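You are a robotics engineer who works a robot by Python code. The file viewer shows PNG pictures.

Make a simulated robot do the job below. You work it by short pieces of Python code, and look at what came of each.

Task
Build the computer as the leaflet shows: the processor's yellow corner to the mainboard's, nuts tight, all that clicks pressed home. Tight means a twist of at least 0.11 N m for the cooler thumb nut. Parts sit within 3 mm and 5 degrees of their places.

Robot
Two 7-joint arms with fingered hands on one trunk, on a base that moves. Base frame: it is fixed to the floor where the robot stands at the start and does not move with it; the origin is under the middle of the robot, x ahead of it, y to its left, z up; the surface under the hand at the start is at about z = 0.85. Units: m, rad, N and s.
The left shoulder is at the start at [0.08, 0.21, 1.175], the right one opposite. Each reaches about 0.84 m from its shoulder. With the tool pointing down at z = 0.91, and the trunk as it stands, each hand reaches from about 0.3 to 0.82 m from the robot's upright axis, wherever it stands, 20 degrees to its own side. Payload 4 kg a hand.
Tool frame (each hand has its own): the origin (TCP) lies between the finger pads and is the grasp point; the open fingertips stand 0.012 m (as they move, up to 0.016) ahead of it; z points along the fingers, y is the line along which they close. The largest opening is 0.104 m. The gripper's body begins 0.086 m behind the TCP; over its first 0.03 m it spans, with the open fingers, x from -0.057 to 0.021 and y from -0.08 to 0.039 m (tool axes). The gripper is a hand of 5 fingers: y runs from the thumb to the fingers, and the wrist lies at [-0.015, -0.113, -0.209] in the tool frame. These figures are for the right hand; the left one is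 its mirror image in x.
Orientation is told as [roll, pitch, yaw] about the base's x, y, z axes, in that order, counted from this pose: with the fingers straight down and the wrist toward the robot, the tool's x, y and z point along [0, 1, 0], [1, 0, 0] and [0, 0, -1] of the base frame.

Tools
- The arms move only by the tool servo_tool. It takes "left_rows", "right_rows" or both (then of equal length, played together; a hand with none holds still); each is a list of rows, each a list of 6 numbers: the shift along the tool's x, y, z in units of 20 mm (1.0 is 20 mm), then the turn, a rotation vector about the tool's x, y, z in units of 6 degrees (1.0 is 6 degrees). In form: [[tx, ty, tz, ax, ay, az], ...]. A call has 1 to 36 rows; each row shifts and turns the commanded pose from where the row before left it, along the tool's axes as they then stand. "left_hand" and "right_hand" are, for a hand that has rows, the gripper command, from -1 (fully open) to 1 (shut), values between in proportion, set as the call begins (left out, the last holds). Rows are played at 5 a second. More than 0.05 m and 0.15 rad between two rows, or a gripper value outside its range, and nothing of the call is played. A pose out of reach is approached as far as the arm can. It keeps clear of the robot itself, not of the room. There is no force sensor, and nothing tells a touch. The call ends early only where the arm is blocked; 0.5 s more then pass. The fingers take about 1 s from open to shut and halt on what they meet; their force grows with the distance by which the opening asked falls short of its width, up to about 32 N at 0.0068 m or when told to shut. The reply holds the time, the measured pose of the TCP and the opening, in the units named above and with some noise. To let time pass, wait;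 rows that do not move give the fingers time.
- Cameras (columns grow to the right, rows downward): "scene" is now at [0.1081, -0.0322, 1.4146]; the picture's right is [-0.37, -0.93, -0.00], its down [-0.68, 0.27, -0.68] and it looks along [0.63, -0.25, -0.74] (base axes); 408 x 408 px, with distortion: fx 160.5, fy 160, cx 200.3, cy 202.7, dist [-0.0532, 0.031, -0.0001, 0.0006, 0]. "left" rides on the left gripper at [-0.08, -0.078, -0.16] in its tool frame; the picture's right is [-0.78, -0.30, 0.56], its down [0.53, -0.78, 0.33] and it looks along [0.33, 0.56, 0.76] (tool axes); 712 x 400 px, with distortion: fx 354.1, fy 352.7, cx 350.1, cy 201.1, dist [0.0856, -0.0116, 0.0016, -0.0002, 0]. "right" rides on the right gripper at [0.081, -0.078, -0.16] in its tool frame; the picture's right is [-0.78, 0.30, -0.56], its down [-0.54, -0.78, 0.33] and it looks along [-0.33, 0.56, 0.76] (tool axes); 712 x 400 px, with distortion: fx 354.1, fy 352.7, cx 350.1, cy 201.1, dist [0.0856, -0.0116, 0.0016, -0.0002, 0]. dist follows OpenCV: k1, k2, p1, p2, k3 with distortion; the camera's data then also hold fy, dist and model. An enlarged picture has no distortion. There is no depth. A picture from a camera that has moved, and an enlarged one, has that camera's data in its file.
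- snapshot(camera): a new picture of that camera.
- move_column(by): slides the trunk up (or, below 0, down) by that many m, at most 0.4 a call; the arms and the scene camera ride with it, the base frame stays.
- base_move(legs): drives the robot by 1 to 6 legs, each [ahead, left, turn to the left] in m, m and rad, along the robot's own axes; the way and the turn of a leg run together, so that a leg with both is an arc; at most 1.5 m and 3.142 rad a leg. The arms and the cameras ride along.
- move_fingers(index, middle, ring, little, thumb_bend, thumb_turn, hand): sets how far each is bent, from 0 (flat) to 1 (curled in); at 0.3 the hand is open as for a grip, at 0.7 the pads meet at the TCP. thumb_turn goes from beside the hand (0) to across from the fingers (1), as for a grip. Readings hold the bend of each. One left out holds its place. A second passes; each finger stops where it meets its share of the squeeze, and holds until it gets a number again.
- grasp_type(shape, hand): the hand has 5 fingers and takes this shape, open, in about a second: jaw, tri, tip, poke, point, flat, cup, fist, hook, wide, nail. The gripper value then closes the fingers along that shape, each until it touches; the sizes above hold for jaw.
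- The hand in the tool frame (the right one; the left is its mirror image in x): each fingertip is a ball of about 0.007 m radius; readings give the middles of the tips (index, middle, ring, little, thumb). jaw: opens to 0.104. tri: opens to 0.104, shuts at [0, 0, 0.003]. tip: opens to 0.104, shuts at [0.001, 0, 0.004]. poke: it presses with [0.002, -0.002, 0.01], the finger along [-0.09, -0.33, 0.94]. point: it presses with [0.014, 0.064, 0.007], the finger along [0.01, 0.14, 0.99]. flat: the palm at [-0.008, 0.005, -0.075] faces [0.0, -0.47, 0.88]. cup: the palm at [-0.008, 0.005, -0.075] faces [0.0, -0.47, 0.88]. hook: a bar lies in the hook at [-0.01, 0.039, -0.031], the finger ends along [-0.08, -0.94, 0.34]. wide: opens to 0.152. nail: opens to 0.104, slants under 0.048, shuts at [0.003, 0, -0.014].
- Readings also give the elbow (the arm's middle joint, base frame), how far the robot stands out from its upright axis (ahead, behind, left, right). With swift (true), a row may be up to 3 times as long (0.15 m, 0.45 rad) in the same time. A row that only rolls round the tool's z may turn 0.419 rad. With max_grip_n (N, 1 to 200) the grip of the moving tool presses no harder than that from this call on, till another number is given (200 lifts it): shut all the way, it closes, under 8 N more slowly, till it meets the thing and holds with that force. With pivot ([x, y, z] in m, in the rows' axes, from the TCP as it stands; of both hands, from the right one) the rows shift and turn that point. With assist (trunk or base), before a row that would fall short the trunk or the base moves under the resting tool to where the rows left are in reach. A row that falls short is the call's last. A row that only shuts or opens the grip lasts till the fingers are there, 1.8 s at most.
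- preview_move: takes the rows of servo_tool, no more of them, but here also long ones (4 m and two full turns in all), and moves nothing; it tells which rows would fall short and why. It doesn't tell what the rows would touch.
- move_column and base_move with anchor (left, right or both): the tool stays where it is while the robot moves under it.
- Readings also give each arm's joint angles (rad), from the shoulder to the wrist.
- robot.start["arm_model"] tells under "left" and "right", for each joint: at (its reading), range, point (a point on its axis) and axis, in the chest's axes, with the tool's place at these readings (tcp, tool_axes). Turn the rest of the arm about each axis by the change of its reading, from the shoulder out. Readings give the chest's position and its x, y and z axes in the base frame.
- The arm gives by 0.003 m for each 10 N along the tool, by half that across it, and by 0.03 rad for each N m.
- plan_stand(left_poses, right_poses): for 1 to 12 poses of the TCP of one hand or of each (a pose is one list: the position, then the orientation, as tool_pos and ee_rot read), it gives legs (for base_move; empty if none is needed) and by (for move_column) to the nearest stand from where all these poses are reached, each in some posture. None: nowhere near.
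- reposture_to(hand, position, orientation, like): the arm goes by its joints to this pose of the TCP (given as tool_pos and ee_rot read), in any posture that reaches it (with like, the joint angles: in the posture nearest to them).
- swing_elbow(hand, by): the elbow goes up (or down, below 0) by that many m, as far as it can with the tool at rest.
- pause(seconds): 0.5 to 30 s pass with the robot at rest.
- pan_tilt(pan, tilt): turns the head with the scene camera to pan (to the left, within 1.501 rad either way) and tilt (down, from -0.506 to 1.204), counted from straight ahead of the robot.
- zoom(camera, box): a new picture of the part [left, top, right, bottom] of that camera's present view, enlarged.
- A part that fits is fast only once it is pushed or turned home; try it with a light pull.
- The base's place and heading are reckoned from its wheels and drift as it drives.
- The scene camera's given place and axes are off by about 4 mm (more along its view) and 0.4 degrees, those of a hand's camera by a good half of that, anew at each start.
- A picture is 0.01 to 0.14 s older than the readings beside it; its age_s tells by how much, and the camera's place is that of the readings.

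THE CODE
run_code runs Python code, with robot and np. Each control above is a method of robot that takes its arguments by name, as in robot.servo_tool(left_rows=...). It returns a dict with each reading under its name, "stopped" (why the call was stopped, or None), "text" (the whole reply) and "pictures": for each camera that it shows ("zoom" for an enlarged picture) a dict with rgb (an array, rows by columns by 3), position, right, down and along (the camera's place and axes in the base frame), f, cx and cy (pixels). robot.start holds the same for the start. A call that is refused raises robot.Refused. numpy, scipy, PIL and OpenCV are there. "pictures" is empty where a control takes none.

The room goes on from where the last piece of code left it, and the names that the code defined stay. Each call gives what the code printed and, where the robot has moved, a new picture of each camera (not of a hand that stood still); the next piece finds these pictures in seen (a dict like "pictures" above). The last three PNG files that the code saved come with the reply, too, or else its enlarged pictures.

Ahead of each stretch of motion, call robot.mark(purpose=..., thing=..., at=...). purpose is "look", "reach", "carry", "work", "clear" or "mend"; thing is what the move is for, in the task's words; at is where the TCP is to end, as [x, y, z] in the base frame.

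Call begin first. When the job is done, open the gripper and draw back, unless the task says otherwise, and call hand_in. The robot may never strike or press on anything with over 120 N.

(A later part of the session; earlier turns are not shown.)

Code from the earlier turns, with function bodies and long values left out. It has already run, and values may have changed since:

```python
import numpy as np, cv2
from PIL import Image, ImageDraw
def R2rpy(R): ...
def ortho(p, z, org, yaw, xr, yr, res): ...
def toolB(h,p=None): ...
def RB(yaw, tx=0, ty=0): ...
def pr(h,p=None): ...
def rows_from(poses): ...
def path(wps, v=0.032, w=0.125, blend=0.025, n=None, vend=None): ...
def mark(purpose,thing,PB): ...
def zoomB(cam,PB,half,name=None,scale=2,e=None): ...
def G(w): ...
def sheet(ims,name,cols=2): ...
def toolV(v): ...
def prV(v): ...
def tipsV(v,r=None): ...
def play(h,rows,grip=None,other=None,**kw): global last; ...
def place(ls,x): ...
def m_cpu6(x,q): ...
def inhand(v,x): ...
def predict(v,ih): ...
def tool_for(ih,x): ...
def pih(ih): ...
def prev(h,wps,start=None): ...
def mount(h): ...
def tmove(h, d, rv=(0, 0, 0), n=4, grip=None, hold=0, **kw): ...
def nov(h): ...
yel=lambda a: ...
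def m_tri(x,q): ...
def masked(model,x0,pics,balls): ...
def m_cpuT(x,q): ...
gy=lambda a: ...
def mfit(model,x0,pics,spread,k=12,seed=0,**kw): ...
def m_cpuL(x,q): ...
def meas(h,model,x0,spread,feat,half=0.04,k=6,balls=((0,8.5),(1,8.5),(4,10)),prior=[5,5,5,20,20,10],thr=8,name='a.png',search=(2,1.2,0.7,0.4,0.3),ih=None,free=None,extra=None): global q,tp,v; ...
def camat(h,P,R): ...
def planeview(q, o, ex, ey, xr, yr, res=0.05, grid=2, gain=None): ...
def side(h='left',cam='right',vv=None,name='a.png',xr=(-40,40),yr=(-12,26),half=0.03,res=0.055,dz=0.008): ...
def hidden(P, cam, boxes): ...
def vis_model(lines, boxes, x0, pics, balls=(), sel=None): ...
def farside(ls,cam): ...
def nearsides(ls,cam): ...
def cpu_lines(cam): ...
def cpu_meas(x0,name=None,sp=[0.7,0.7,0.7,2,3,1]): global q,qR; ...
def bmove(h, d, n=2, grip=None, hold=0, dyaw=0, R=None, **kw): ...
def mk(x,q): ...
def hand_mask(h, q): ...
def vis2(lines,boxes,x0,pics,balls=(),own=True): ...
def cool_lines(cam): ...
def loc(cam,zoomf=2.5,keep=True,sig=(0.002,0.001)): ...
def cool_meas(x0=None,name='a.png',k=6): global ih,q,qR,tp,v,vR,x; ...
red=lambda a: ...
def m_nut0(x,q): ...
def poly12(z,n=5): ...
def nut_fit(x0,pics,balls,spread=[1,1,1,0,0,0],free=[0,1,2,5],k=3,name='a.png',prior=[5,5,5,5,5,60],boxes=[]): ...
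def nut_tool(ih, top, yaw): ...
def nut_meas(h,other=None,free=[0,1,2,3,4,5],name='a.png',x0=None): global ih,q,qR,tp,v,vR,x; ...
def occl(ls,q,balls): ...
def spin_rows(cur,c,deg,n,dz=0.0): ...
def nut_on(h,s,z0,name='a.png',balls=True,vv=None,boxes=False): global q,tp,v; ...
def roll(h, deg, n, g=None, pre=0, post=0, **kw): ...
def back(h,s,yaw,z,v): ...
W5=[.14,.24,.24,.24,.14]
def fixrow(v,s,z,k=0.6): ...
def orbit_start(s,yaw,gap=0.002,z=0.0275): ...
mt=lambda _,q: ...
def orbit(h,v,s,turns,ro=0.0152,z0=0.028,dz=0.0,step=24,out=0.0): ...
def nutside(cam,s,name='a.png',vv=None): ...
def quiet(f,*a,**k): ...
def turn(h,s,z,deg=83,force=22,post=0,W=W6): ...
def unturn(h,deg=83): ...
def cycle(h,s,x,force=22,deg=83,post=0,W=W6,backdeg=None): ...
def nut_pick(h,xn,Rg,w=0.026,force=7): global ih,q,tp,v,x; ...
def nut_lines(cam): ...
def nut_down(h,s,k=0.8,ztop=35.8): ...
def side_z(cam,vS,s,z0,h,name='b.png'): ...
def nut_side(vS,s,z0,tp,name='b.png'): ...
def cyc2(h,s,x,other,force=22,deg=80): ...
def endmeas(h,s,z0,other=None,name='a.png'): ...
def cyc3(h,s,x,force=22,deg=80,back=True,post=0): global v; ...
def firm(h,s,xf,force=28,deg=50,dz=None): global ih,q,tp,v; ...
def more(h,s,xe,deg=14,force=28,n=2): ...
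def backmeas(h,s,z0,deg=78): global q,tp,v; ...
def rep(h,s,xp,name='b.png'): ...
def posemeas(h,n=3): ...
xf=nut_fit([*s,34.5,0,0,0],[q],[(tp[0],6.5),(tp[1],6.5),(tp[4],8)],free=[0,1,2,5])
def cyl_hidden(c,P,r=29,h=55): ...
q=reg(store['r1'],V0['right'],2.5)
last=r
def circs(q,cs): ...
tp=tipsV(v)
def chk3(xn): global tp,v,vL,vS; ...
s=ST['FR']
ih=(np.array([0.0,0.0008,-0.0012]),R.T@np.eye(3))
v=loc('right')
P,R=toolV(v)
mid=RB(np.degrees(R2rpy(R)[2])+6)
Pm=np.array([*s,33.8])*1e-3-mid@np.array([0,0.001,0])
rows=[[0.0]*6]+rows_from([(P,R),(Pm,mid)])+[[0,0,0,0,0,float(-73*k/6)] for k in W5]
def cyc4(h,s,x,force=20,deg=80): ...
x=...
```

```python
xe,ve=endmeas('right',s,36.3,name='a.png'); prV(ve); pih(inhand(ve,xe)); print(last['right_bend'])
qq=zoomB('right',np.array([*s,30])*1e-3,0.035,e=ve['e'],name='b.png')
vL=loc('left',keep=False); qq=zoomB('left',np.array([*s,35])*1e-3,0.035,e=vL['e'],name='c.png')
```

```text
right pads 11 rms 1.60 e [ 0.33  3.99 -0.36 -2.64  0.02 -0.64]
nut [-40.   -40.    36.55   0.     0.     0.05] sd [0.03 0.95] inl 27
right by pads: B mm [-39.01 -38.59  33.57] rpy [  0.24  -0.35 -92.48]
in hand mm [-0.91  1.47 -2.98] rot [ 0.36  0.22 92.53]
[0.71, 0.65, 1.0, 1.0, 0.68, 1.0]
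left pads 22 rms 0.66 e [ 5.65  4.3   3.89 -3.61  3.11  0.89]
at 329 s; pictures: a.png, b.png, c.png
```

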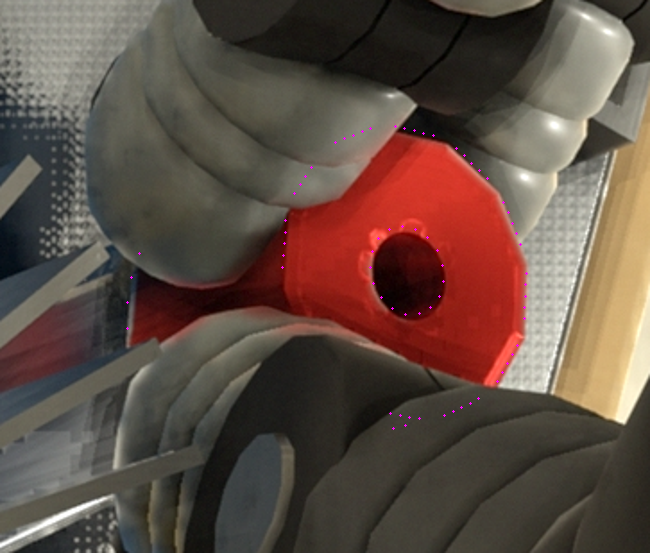

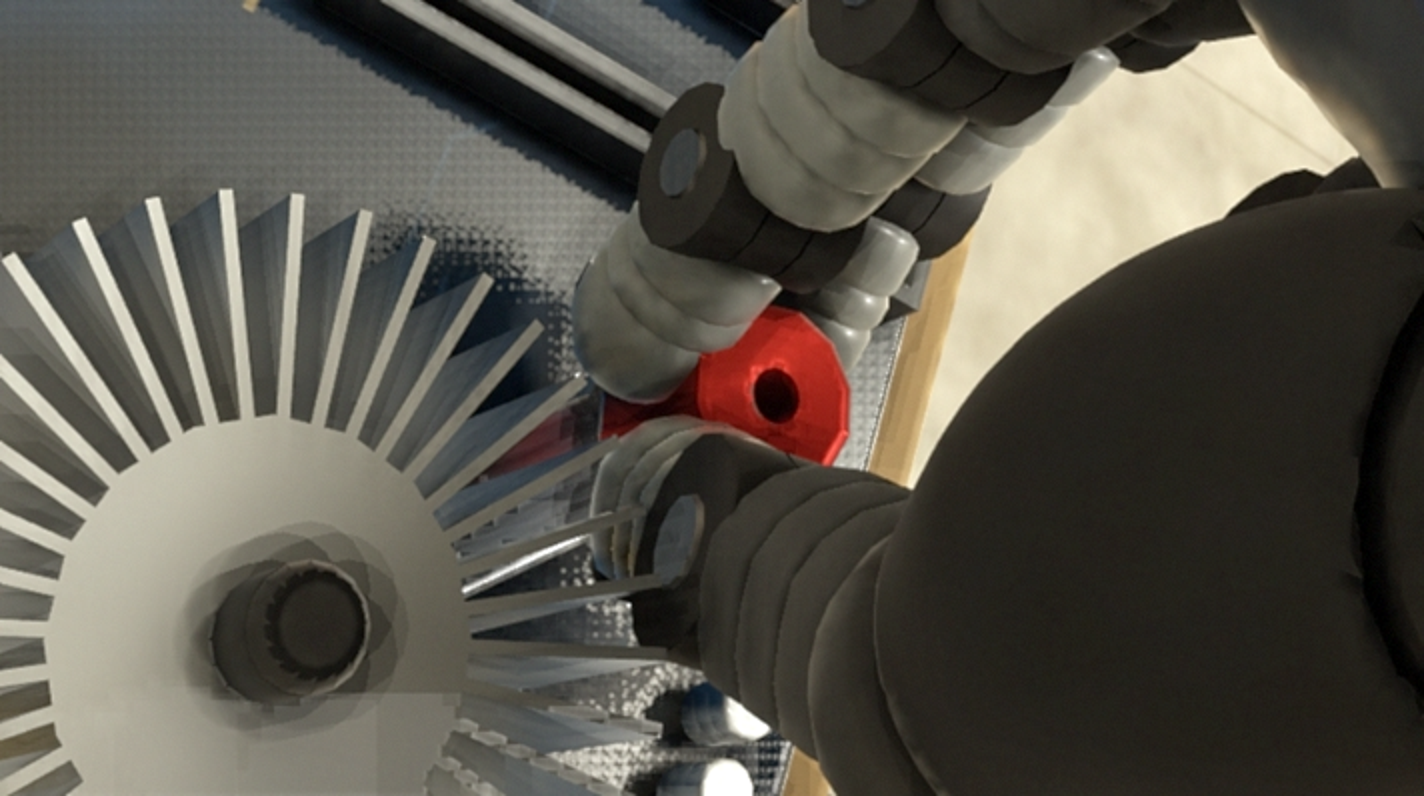

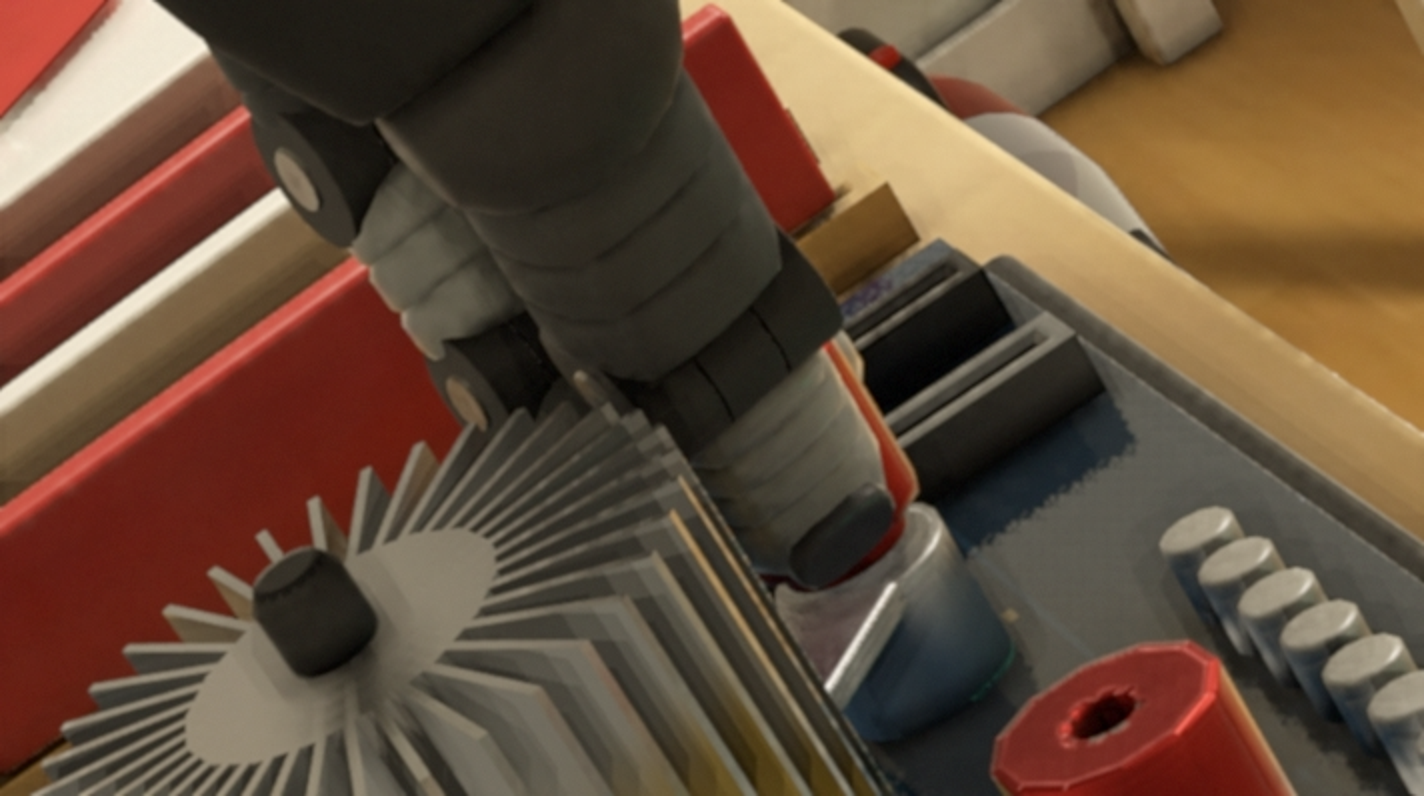

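```python
quiet(play,'right',[[0.0]*6]*2+[[0,0,0,0,0,float(-80*k/6)] for k in W5],G(0.0185))
x=nut_on('right',s,36.3); prV(v); pih(inhand(v,x)); print(last['right_fingertips'])
def left_z(s,z0):
    vv=quiet(loc,'left',keep=False); qq=zoomB('left',np.array([*s,z0-8])*1e-3,0.016,e=vv['e'])
    return nut_fit([*s,z0,0,0,0],[qq],[(tp[0],7),(tp[1],7),(tp[4],9)],spread=[0,0,0.4,0,0,0],free=[2,5],k=2,name='b.png')
_=left_z(s,x[2])
```

```text
right pads 26 rms 1.18 e [-2.3   4.9  12.33  0.41 -2.    2.91]
nut [-40.   -40.    36.32   0.     0.   -11.32] sd [0.02 0.36] inl 96
  z 36.32 phase 18.7 | tool yaw -12.9 z 33.82 rel phase 1.6 | free xyz [-39.91 -40.27  35.92]
right by pads: B mm [-40.47 -39.72  33.82] rpy [  0.1   -0.28 -12.94]
in hand mm [-0.16  0.54 -2.49] rot [-0.1   0.29  1.62]
[[0.0074, 0.0175, 0.0045], [-0.0084, 0.0167, 0.0039], [-0.0247, -0.0066, -0.0547], [-0.0371, -0.0083, -0.0621], [-0.0001, -0.0169, 0.003]]
nut [-40.   -40.    36.21   0.     0.    19.65] sd [0.01 0.48] inl 98
at 332 s; pictures: scene, right, a.png, b.png
```

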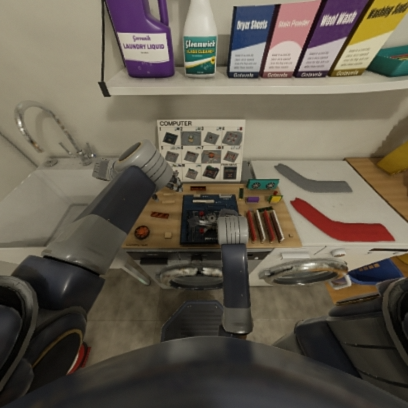

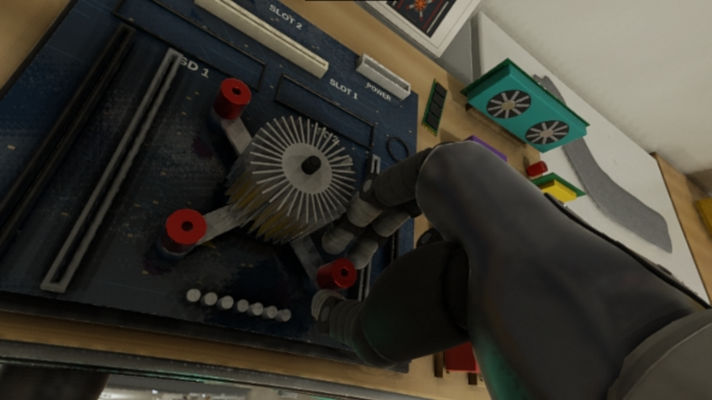

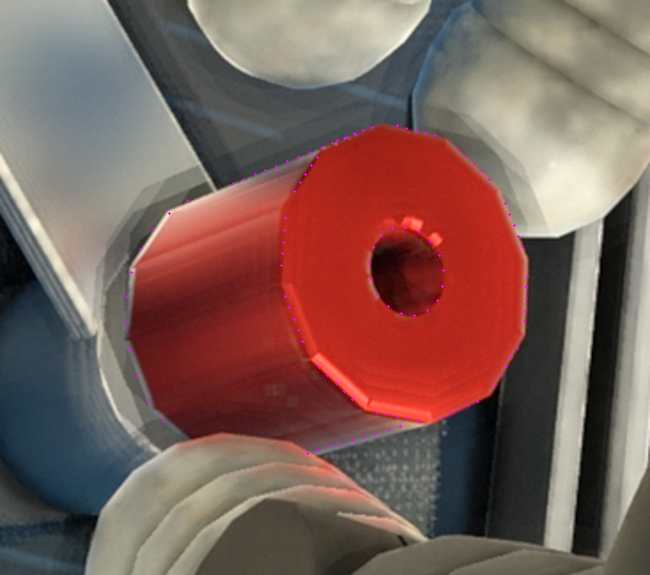

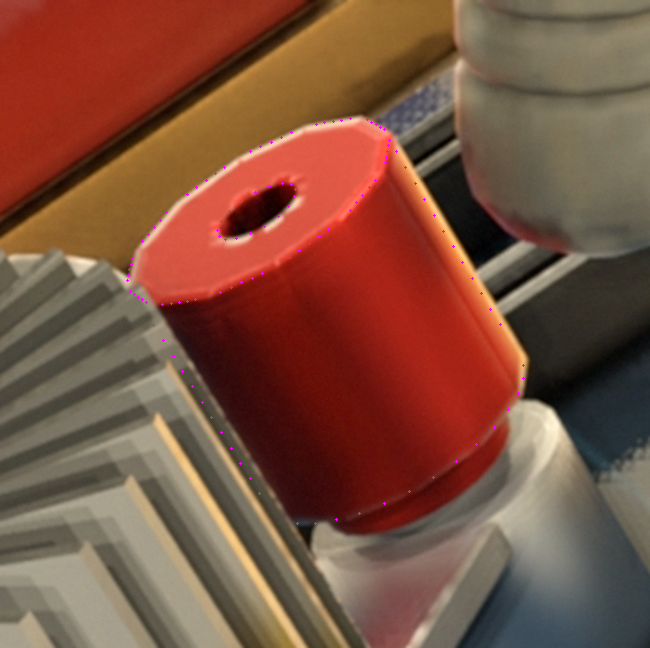

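```python
def cyc4(h,s,x,force=15,deg=80):
    r1=turn(h,s,x[2]-2.4,deg,force); ft=np.array(r1[h+'_fingertips'])[[0,1,4]]*1e3
    if ft[2,1]>-6.5 or ft[:2,1].min()<0: print('SLIP',r1[h+'_gripper_width'],ft); return None
    r2=unturn(h,deg); x2=quiet(nut_on,h,s,x[2]-0.1); P,R=toolV(v)
    print('t %.1f w %.1f'%(r2['t'],r1[h+'_gripper_width']*1e3),ft[:,:2].round(1).tolist(),'| back',np.round(P*1e3,1),'yaw %.1f n %d'%(np.degrees(R2rpy(R)[2]),v['n']),'| z %.2f ph %.1f dph %.1f'%(x2[2],x2[5]%30,(x2[5]-x[5]+15)%30-15))
    return x2
for i in range(5):
    x2=cyc4('right',s,x)
    if x2 is None: break
    x=x2
_=left_z(s,x[2])
```

```text
t 336.8 w 6.4 [[9.5, 10.1], [-8.1, 9.8], [1.7, -9.9]] | back [-41.2 -40.3  33.7] yaw -13.7 n 25 | z 36.21 ph 8.3 dph -10.4
t 341.4 w 7.5 [[8.4, 10.2], [-9.3, 9.2], [1.0, -10.2]] | back [-40.9 -40.1  33.5] yaw -13.0 n 25 | z 36.07 ph 9.3 dph 1.0
t 346.3 w 6.2 [[10.0, 8.5], [-7.4, 10.1], [1.1, -11.1]] | back [-40.3 -40.2  33.5] yaw -13.3 n 25 | z 35.90 ph 14.1 dph 4.8
t 350.9 w 7.0 [[8.9, 9.6], [-9.1, 9.6], [-0.1, -11.2]] | back [-40.8 -39.7  33.6] yaw -13.1 n 25 | z 35.74 ph 9.2 dph -4.9
t 355.9 w 5.0 [[8.6, 7.5], [-9.4, 11.2], [2.2, -8.3]] | back [-40.9 -39.7  33.2] yaw -13.2 n 25 | z 35.57 ph 8.7 dph -0.5
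nut [-40.   -40.    35.47   0.     0.     9.07] sd [0.01 1.28] inl 94
at 356 s; pictures: scene, a.png, b.png
```

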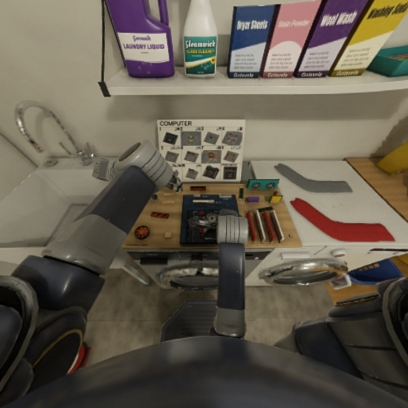

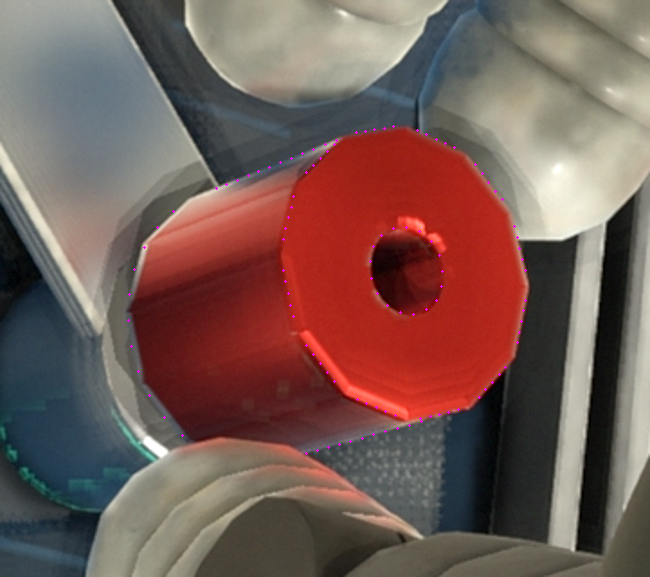

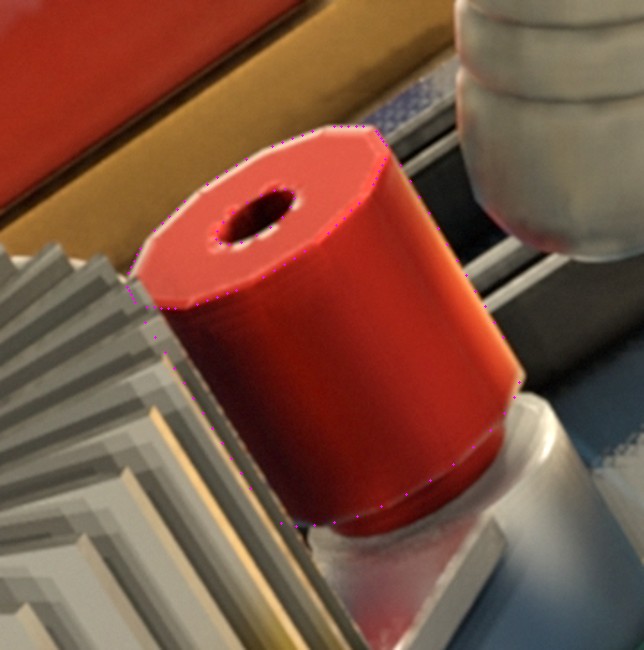

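```python
for i in range(6):
    x2=cyc4('right',s,x)
    if x2 is None: break
    x=x2
_=left_z(s,x[2])
```

```text
t 360.7 w 4.4 [[9.5, 8.9], [-8.9, 8.7], [1.4, -9.5]] | back [-41.4 -40.   33.9] yaw -13.1 n 25 | z 35.44 ph 20.2 dph 11.5
t 365.3 w 3.5 [[9.0, 6.8], [-9.8, 11.2], [0.7, -8.7]] | back [-40.5 -40.   32.7] yaw -13.1 n 25 | z 35.26 ph 3.0 dph 12.8
t 370.0 w 4.5 [[9.2, 7.7], [-7.6, 10.8], [0.8, -9.5]] | back [-41.1 -39.3  33.7] yaw -14.2 n 27 | z 35.13 ph 18.1 dph -15.0
t 374.3 w 7.5 [[8.7, 9.7], [-7.9, 9.8], [0.9, -9.5]] | back [-40.5 -40.2  31.7] yaw -13.1 n 25 | z 34.99 ph 9.2 dph -8.9
t 378.5 w 6.1 [[7.9, 8.1], [-9.7, 12.0], [0.6, -10.1]] | back [-41.2 -39.3  33.3] yaw -14.0 n 26 | z 34.84 ph 18.4 dph 9.2
t 383.1 w 9.0 [[8.5, 9.8], [-8.9, 9.1], [0.2, -11.0]] | back [-41.1 -40.1  32.4] yaw -13.6 n 27 | z 34.71 ph 14.8 dph -3.5
nut [-40.   -40.    34.61   0.     0.    12.44] sd [0.01 1.07] inl 83
at 383 s; pictures: scene, a.png, b.png
```

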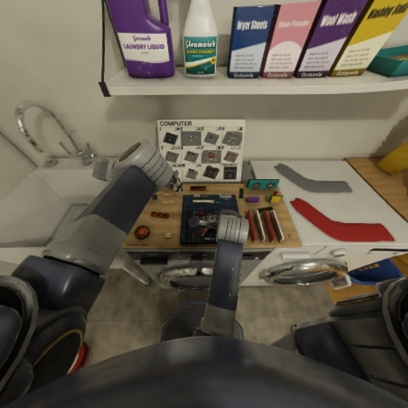

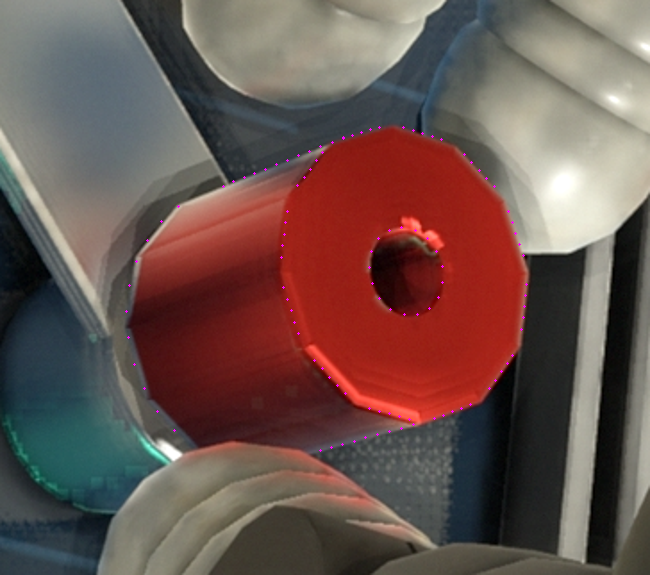

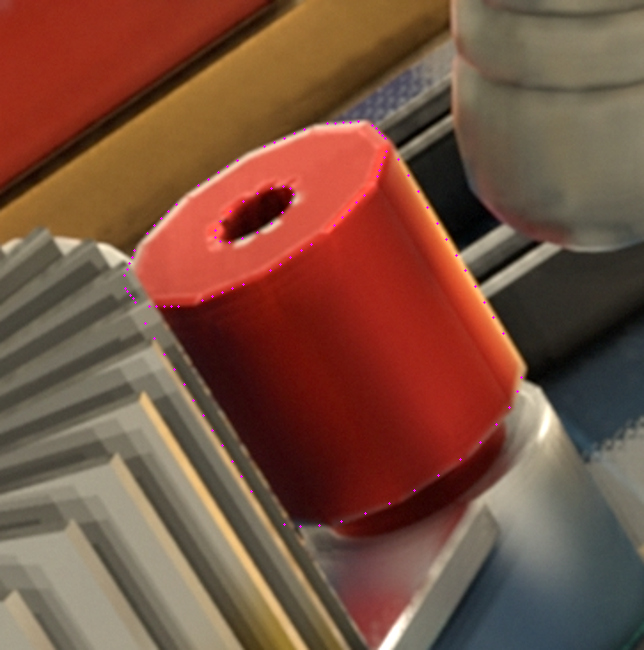

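```python
r1=turn('right',s,x[2]-2.4,80,16)
xe=rep('right',s,x,'a.png')
```

```text
t 385.6 w 3.8 [-40.2 -37.7  32.6] yaw -93.0 n 11 | z 34.82 ph 9.6 dph -5.3 nut in hand [ 0.3  2.3 -2.3] tips [[8.3, 7.8, 4.3], [-8.5, 10.7, 4.2], [-1.8, -8.5, 1.8]]
at 386 s; pictures: scene, right, a.png
```

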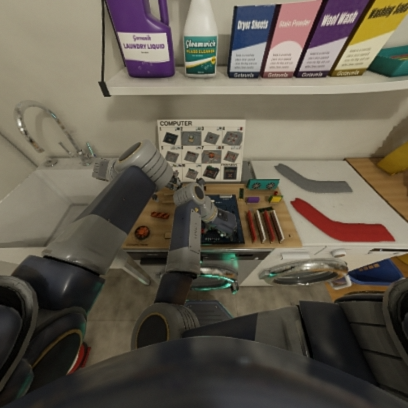

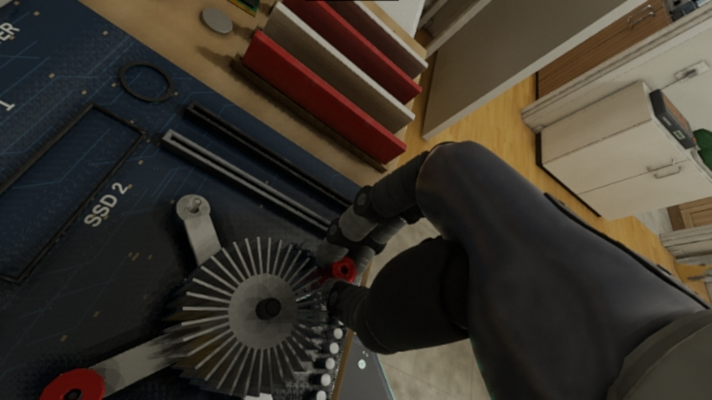

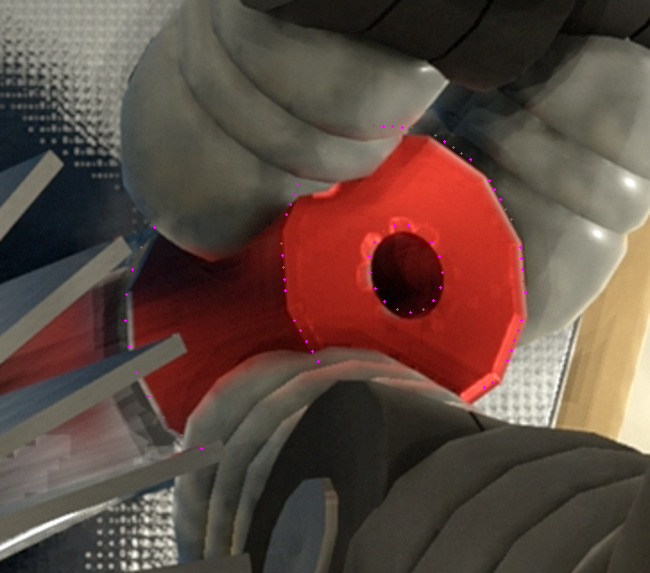

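```python
OFF=np.array([-0.0046,0.0005,0])
def to_offset(h,s,yaw,cur):
    global v,tp,q,xf,ih
    P,R=cur; Rg=RB(yaw); Pg=np.array([*s,32.4])*1e-3-Rg@OFF
    Pc=np.array([*s,32.4])*1e-3-R@np.array([0,0.001,0])
    n=int(abs(np.degrees(R2rpy(R)[2])-yaw)/8)+2
    quiet(play,h,[[0.0]*6]*2+rows_from(path([(Pc,R),(Pg,Rg)],n=n)),G(0.0205))
    return ofmeas(h,s)
def ofmeas(h,s):
    global v,tp,q,xf,ih
    v=loc(h); prV(v); tp=tipsV(v); q=zoomB(h,np.array([*s,27])*1e-3,0.02,e=v['e'])
    xf=nut_fit([*s,34.5,0,0,0],[q],[(tp[0],6.5),(tp[1],6.5),(tp[4],8)],spread=[0,0,0.5,0,0,0],free=[2,5]); ih=inhand(v,xf); pih(ih); return xf
xf=to_offset('right',s,-27,toolB('right'))
_=left_z(s,34.5)
```

```text
right pads 28 rms 0.80 e [-14.28   9.18  17.16   0.07  -5.22   1.81]
right by pads: B mm [-40.09 -36.23  32.14] rpy [ -0.07   0.06 -28.45]
nut [-40.   -40.    34.73   0.     0.     8.21] sd [0.02 0.54] inl 104
in hand mm [-3.28  1.87 -2.58] rot [ 0.02 -0.1  36.66]
nut [-40.   -40.    34.57   0.     0.     9.12] sd [0.01 1.23] inl 87
at 389 s; pictures: scene, right, a.png, b.png
```

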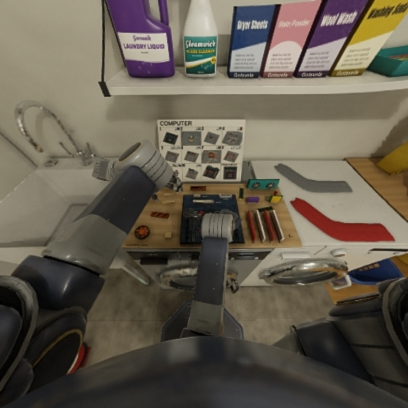

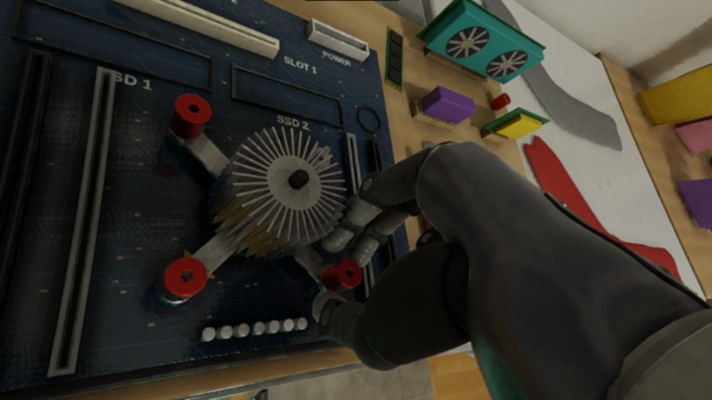

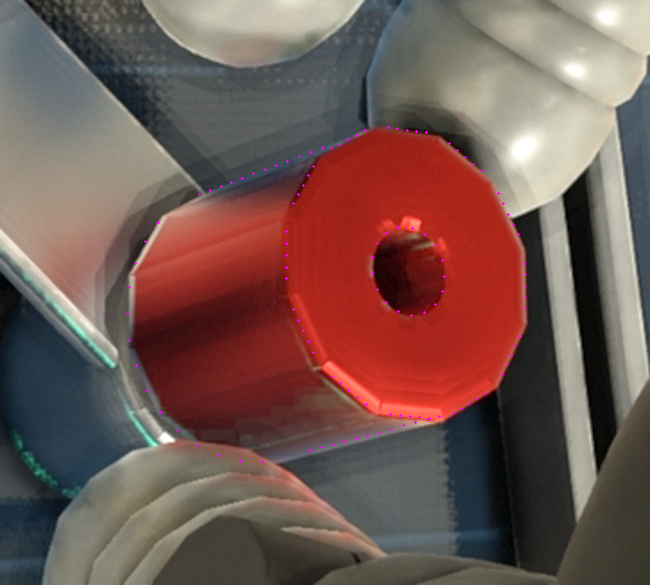

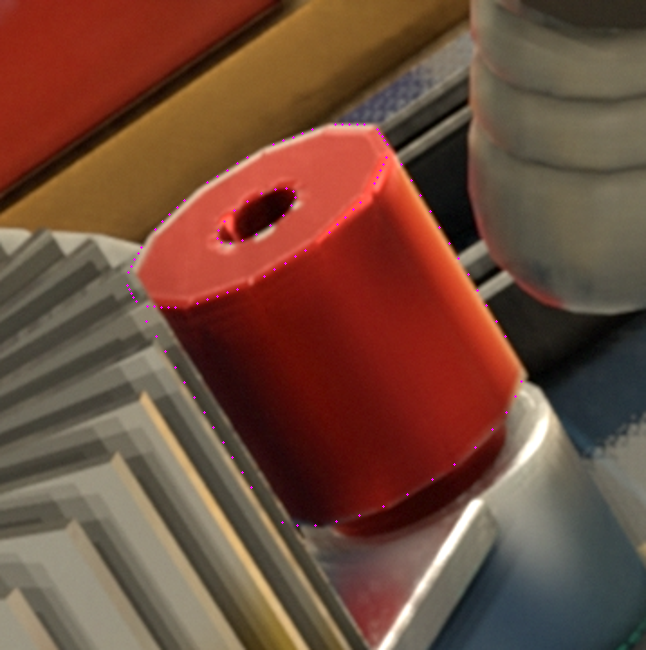

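```python
def offpinch(h,s,xf,force=26,deg=26):
    d=ih[0]-OFF-np.array([0,0,-0.0022]); d[:2]*=0.8
    quiet(play,h,[[float(a) for a in np.r_[d/0.02,0,0,0]],[0.0]*6,[0.0]*6]+[[0,0,0,0,0,deg/18]]*3,1.0,max_grip_n=force,pivot=list(OFF))
    return rep(h,s,xf,'a.png')
def offmore(h,s,xe,force=32,deg=24,name='b.png'):
    quiet(play,h,[[0,0,0,0,0,deg/12]]*2,1.0,max_grip_n=force,pivot=list(OFF))
    return rep(h,s,xe,name)
xe=offpinch('right',s,xf)
```

```text
t 390.8 w 3.0 [-35.7 -35.6  32.1] yaw -53.5 n 29 | z 34.51 ph 20.8 dph 12.6 nut in hand [-6.1  0.9 -2.4] tips [[6.5, 0.0, 1.3], [-8.3, 11.8, 4.8], [1.4, -7.4, 1.2]]
at 391 s; pictures: scene, right, a.png
```

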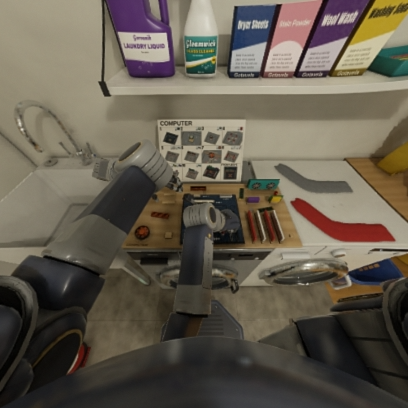

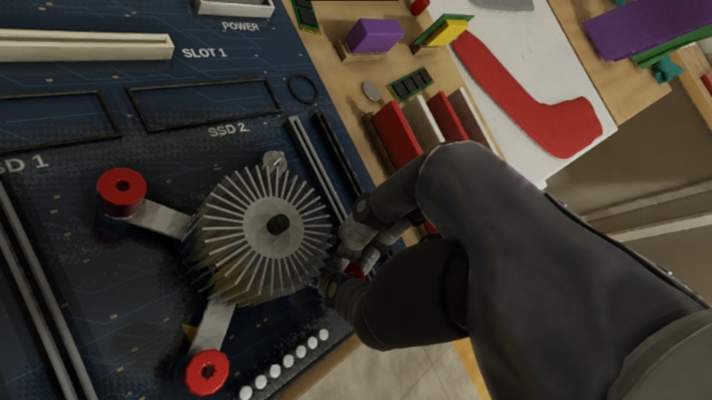

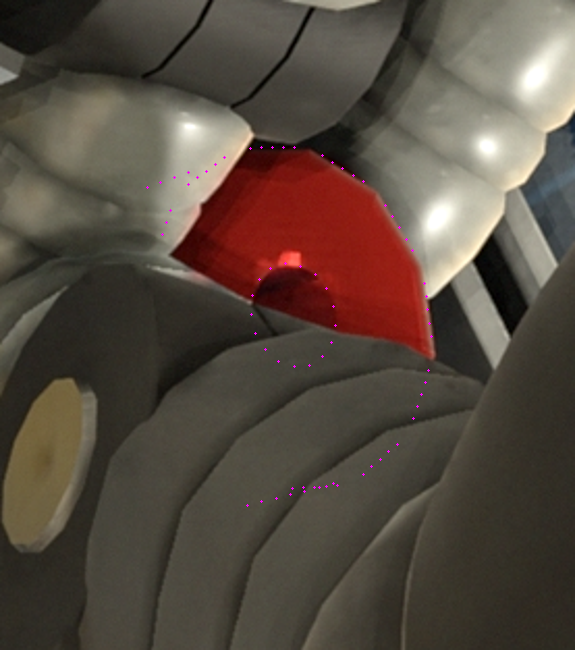

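```python
xe=offmore('right',s,xe,32,24,'a.png')
o1=posemeas('right',2)
```

```text
t 391.8 w 1.8 [-35.5 -36.9  32.4] yaw -77.5 n 18 | z 34.45 ph 13.3 dph -7.5 nut in hand [-5.1  2.  -2.1] tips [[6.1, -3.6, -0.6], [-10.4, 13.2, 4.6], [-0.3, -6.6, 2.4]]
[[-35.471 -36.922  32.409   0.252  -0.074 -77.553  17.   ]
 [-35.474 -36.925  32.388   0.258  -0.077 -77.552  17.   ]]
at 392 s; pictures: scene, right, a.png
```

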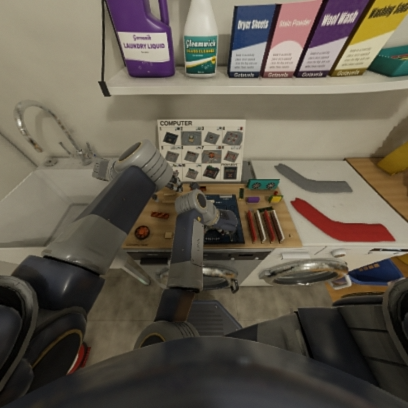

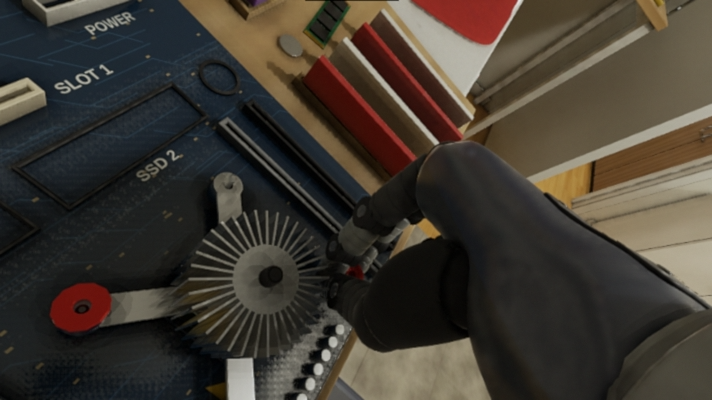

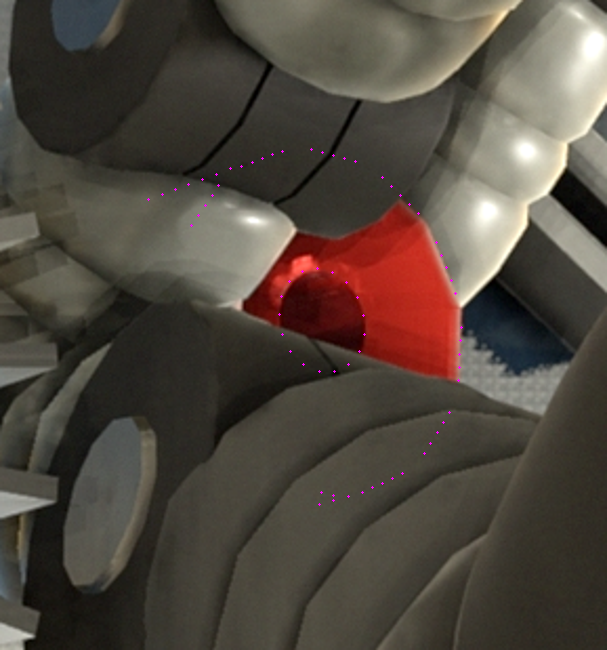

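```python
def release(h,s,xe,o1):
    quiet(play,h,[[0.0]*6]*2,G(0.0205))
    o2=posemeas(h,2); d=o2.mean(0)-o1.mean(0); R=RB(o1[0,5]); dt=d[:3]@R
    F=dt[:2]/0.15; r_=(np.array([*(o1[0,:2]-s),0])@R)[:2]; tt=-np.radians(d[5])/0.03
    print('shift tool mm',np.round(dt,2),'rot deg',d[3:6].round(3),'torque about TCP %.3f, about nut %.3f'%(tt,tt+(r_[0]*F[1]-r_[1]*F[0])/1000))
    return rep(h,s,xe,'a.png')
xe=release('right',s,xe,o1)
```

```text
[[-36.501 -37.974  31.762  -0.013  -0.199 -77.661  16.   ]
 [-36.526 -37.964  31.663   0.029  -0.202 -77.664  16.   ]]
shift tool mm [-1.24  0.8   0.69] rot deg [-0.247 -0.125 -0.111] torque about TCP 0.064, about nut 0.075
t 393.5 w 19.8 [-36.5 -38.   31.7] yaw -77.7 n 16 | z 34.49 ph 14.9 dph 1.6 nut in hand [-3.8  1.2 -2.8] tips [[9.5, 16.5, 4.3], [-8.9, 17.3, 3.9], [0.1, -18.3, 3.0]]
at 393 s; pictures: scene, right, a.png
```

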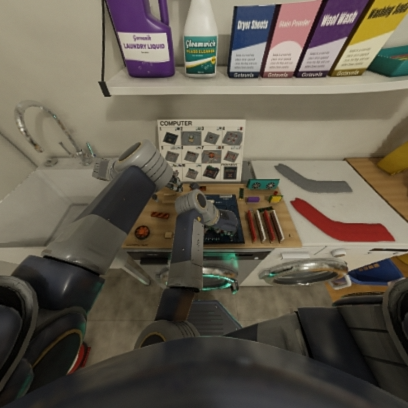

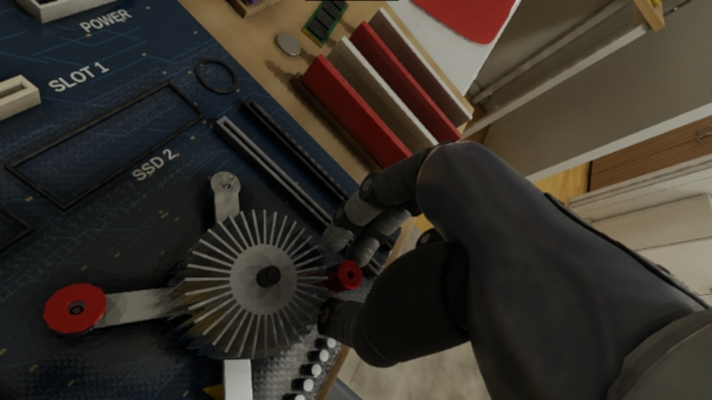

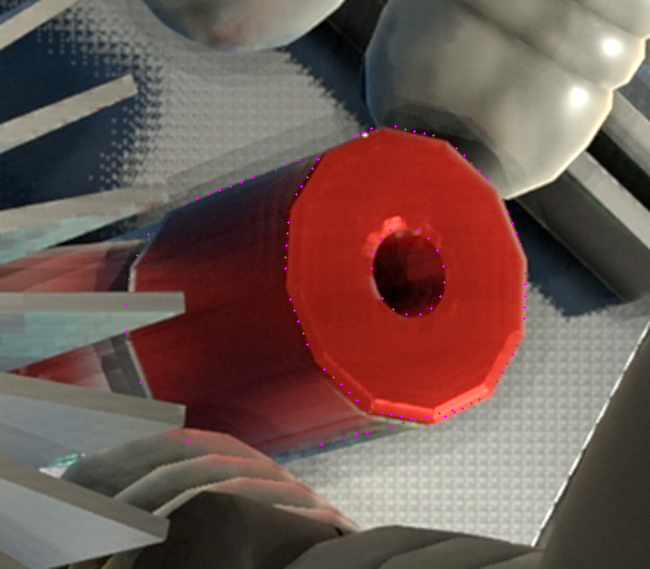

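```python
OFF=np.array([-0.0072,-0.0003,0])
v=loc('right'); P,R=toolV(v); Rg=RB(-33); Pg=np.array([*s,32.4])*1e-3-Rg@OFF
quiet(play,'right',rows_from(path([(P,R),(Pg,Rg)],n=6)),G(0.022))
xf=ofmeas('right',s)
xe=offpinch('right',s,xf,34,24)
```

```text
right pads 17 rms 1.69 e [-3.58  3.2   8.59 -2.63 -1.75  1.31]
right pads 31 rms 0.87 e [-1.96  4.    7.88 -1.01 -1.84  0.55]
right by pads: B mm [-35.3  -34.16  33.73] rpy [  0.27   0.03 -32.88]
nut [-40.   -40.    34.7    0.     0.    13.24] sd [0.02 0.75] inl 94
in hand mm [-7.45 -0.78 -1.01] rot [-0.21  0.18 46.12]
t 396.9 w 2.5 [-29.4 -36.8  31.3] yaw -56.7 n 28 | z 34.74 ph 13.0 dph -0.3 nut in hand [-10.6  -3.1  -3.5] tips [[9.2, -2.1, -0.4], [-9.6, 8.7, 2.5], [0.9, 13.5, -7.4]]
at 397 s; pictures: scene, right, a.png
```

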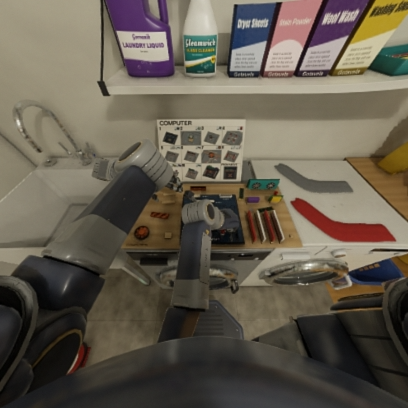

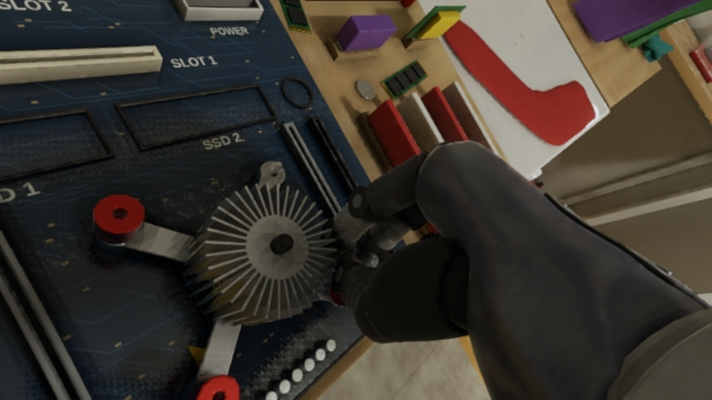

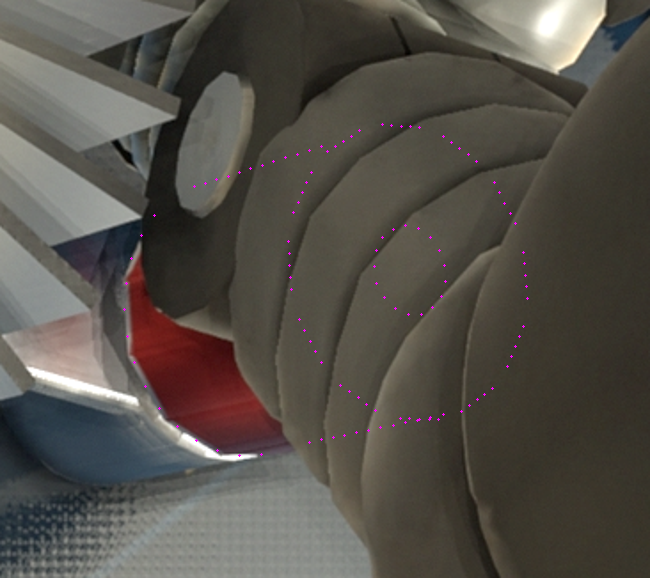

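```python
mark('mend','cooler thumb nut',[s[0]*1e-3,s[1]*1e-3,0.075])
quiet(play,'right',[[0.1,0.1,-0.12,0,0,0],[0.05,0.05,-0.35,0,0,0],[-0.2,0,-0.6,0,0,0],[-0.25,0,-0.6,0,0,0],[-0.05,0,-0.35,0,0,0]])
pr('right'); print(last['right_fingertips'])
v=loc('right'); tp=tipsV(v)
xl=left_z(s,34.5)
```

```text
right B mm [-40.93 -41.95  72.2 ] rpy [  0.12   0.64 -56.41]
[[0.0076, -0.0017, 0.0003], [-0.0089, 0.004, 0.0019], [-0.0245, -0.0042, -0.0655], [-0.0368, -0.0046, -0.0705], [0.0011, 0.0124, -0.0066]]
right pads 31 rms 1.09 e [-1.99  4.4   7.32 -1.92 -2.34  1.34]
nut [-40.   -40.    34.6    0.     0.    16.94] sd [0.01 0.65] inl 85
at 398 s; pictures: scene, right, b.png
```

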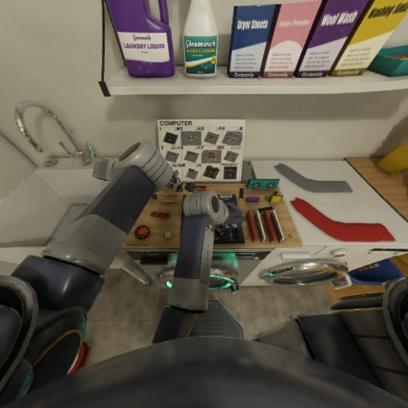

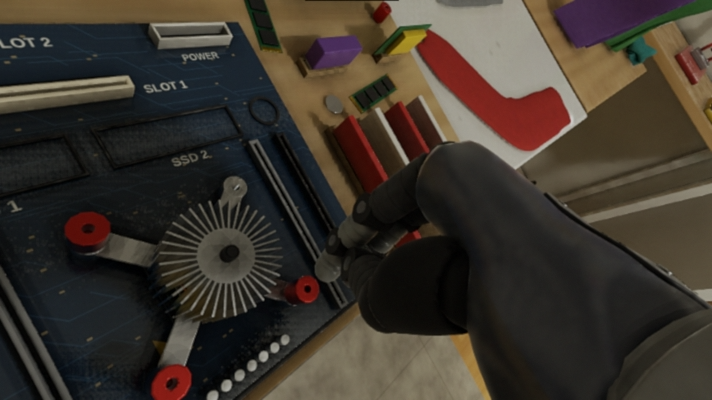

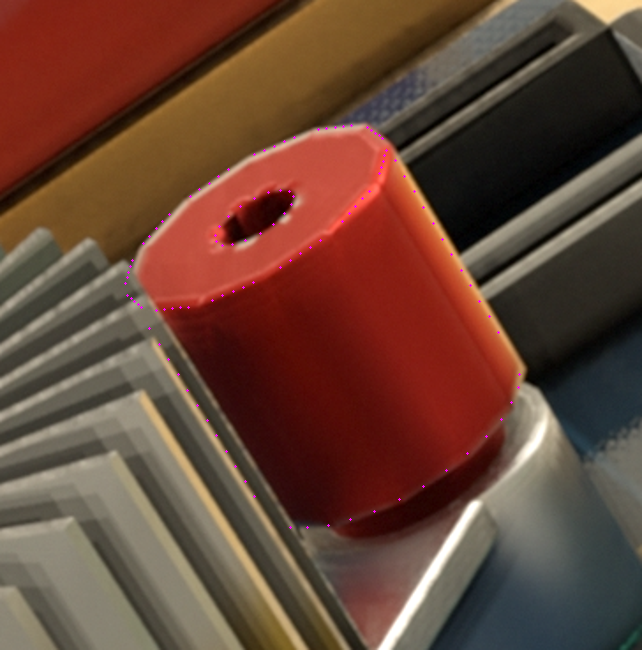

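```python
def topview(q,s,z=34.55,hw=4.5,res=0.015):
    a=ortho(q,z*1e-3,[0,0],0,((s[0]-hw)*1e-3,(s[0]+hw)*1e-3),((s[1]-hw)*1e-3,(s[1]+hw)*1e-3),res*1e-3).astype(float)
    g=a[...,0]*0.6+a[...,1]*1.2; H=g.shape[0]; yy,xx=np.mgrid[:g.shape[0],:g.shape[1]]; rr=np.hypot(yy-H/2,xx-H/2)*res
    m=np.median(g[(rr>3.4)&(rr<4.2)]); o=np.clip(128+(g-m)/m*900,0,255).astype(np.uint8)
    return Image.fromarray(o).convert('RGB')
qn=zoomB('right',np.array([*s,34.5])*1e-3,0.008,e=v['e'])
vL=loc('left',keep=False); ql=zoomB('left',np.array([*s,34.5])*1e-3,0.008,e=vL['e'])
sheet([topview(q,s),topview(qn,s),topview(ql,s)],'a.png',cols=3)
```

```text
left pads 20 rms 0.83 e [ 6.64  5.79  3.11 -3.49  3.7   1.06]
at 398 s; pictures: a.png
```

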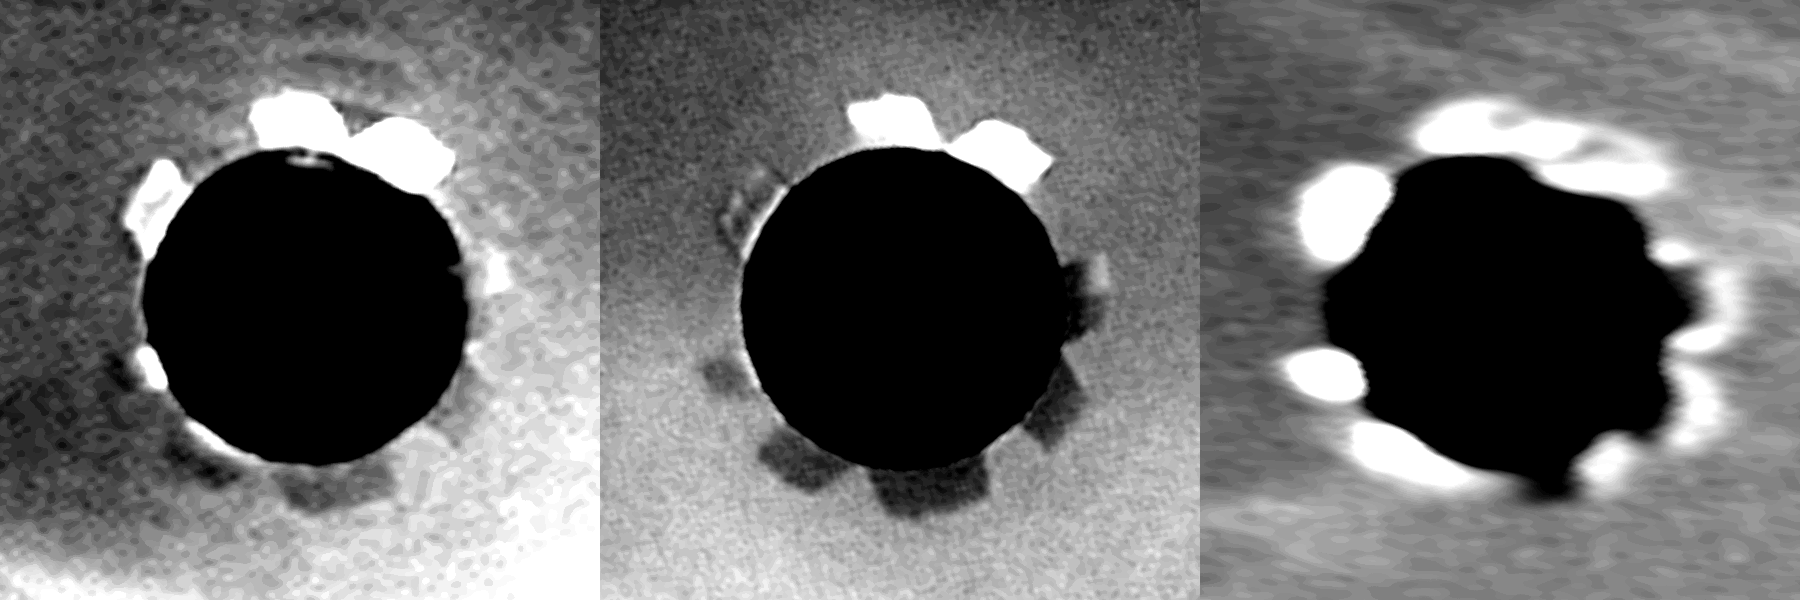

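```python
r=robot.grasp_type(shape='tri',hand='right'); last=r; print(r['right_fingertips'],r['right_bend'])
r=robot.move_fingers(index=0.52,middle=0.6,thumb_bend=0.585,hand='right'); last=r; print(r['right_fingertips'],r['right_bend'],r['right_gripper_width'])
```

```text
[[0.009, 0.0553, 0.0036], [-0.0089, 0.0561, 0.0032], [-0.0253, -0.0076, -0.0567], [-0.037, -0.0082, -0.0639], [-0.0002, -0.0583, 0.0018]] [0.32, 0.32, 0.96, 0.98, 0.32, 0.98]
[[0.0061, 0.0305, 0.0037], [-0.0106, 0.0198, 0.0039], [-0.0251, -0.0066, -0.0546], [-0.0376, -0.0077, -0.0618], [0.0053, -0.0238, 0.0035]] [0.52, 0.6, 0.95, 0.96, 0.57, 0.98] 0.0399
at 401 s; pictures: scene, right
```

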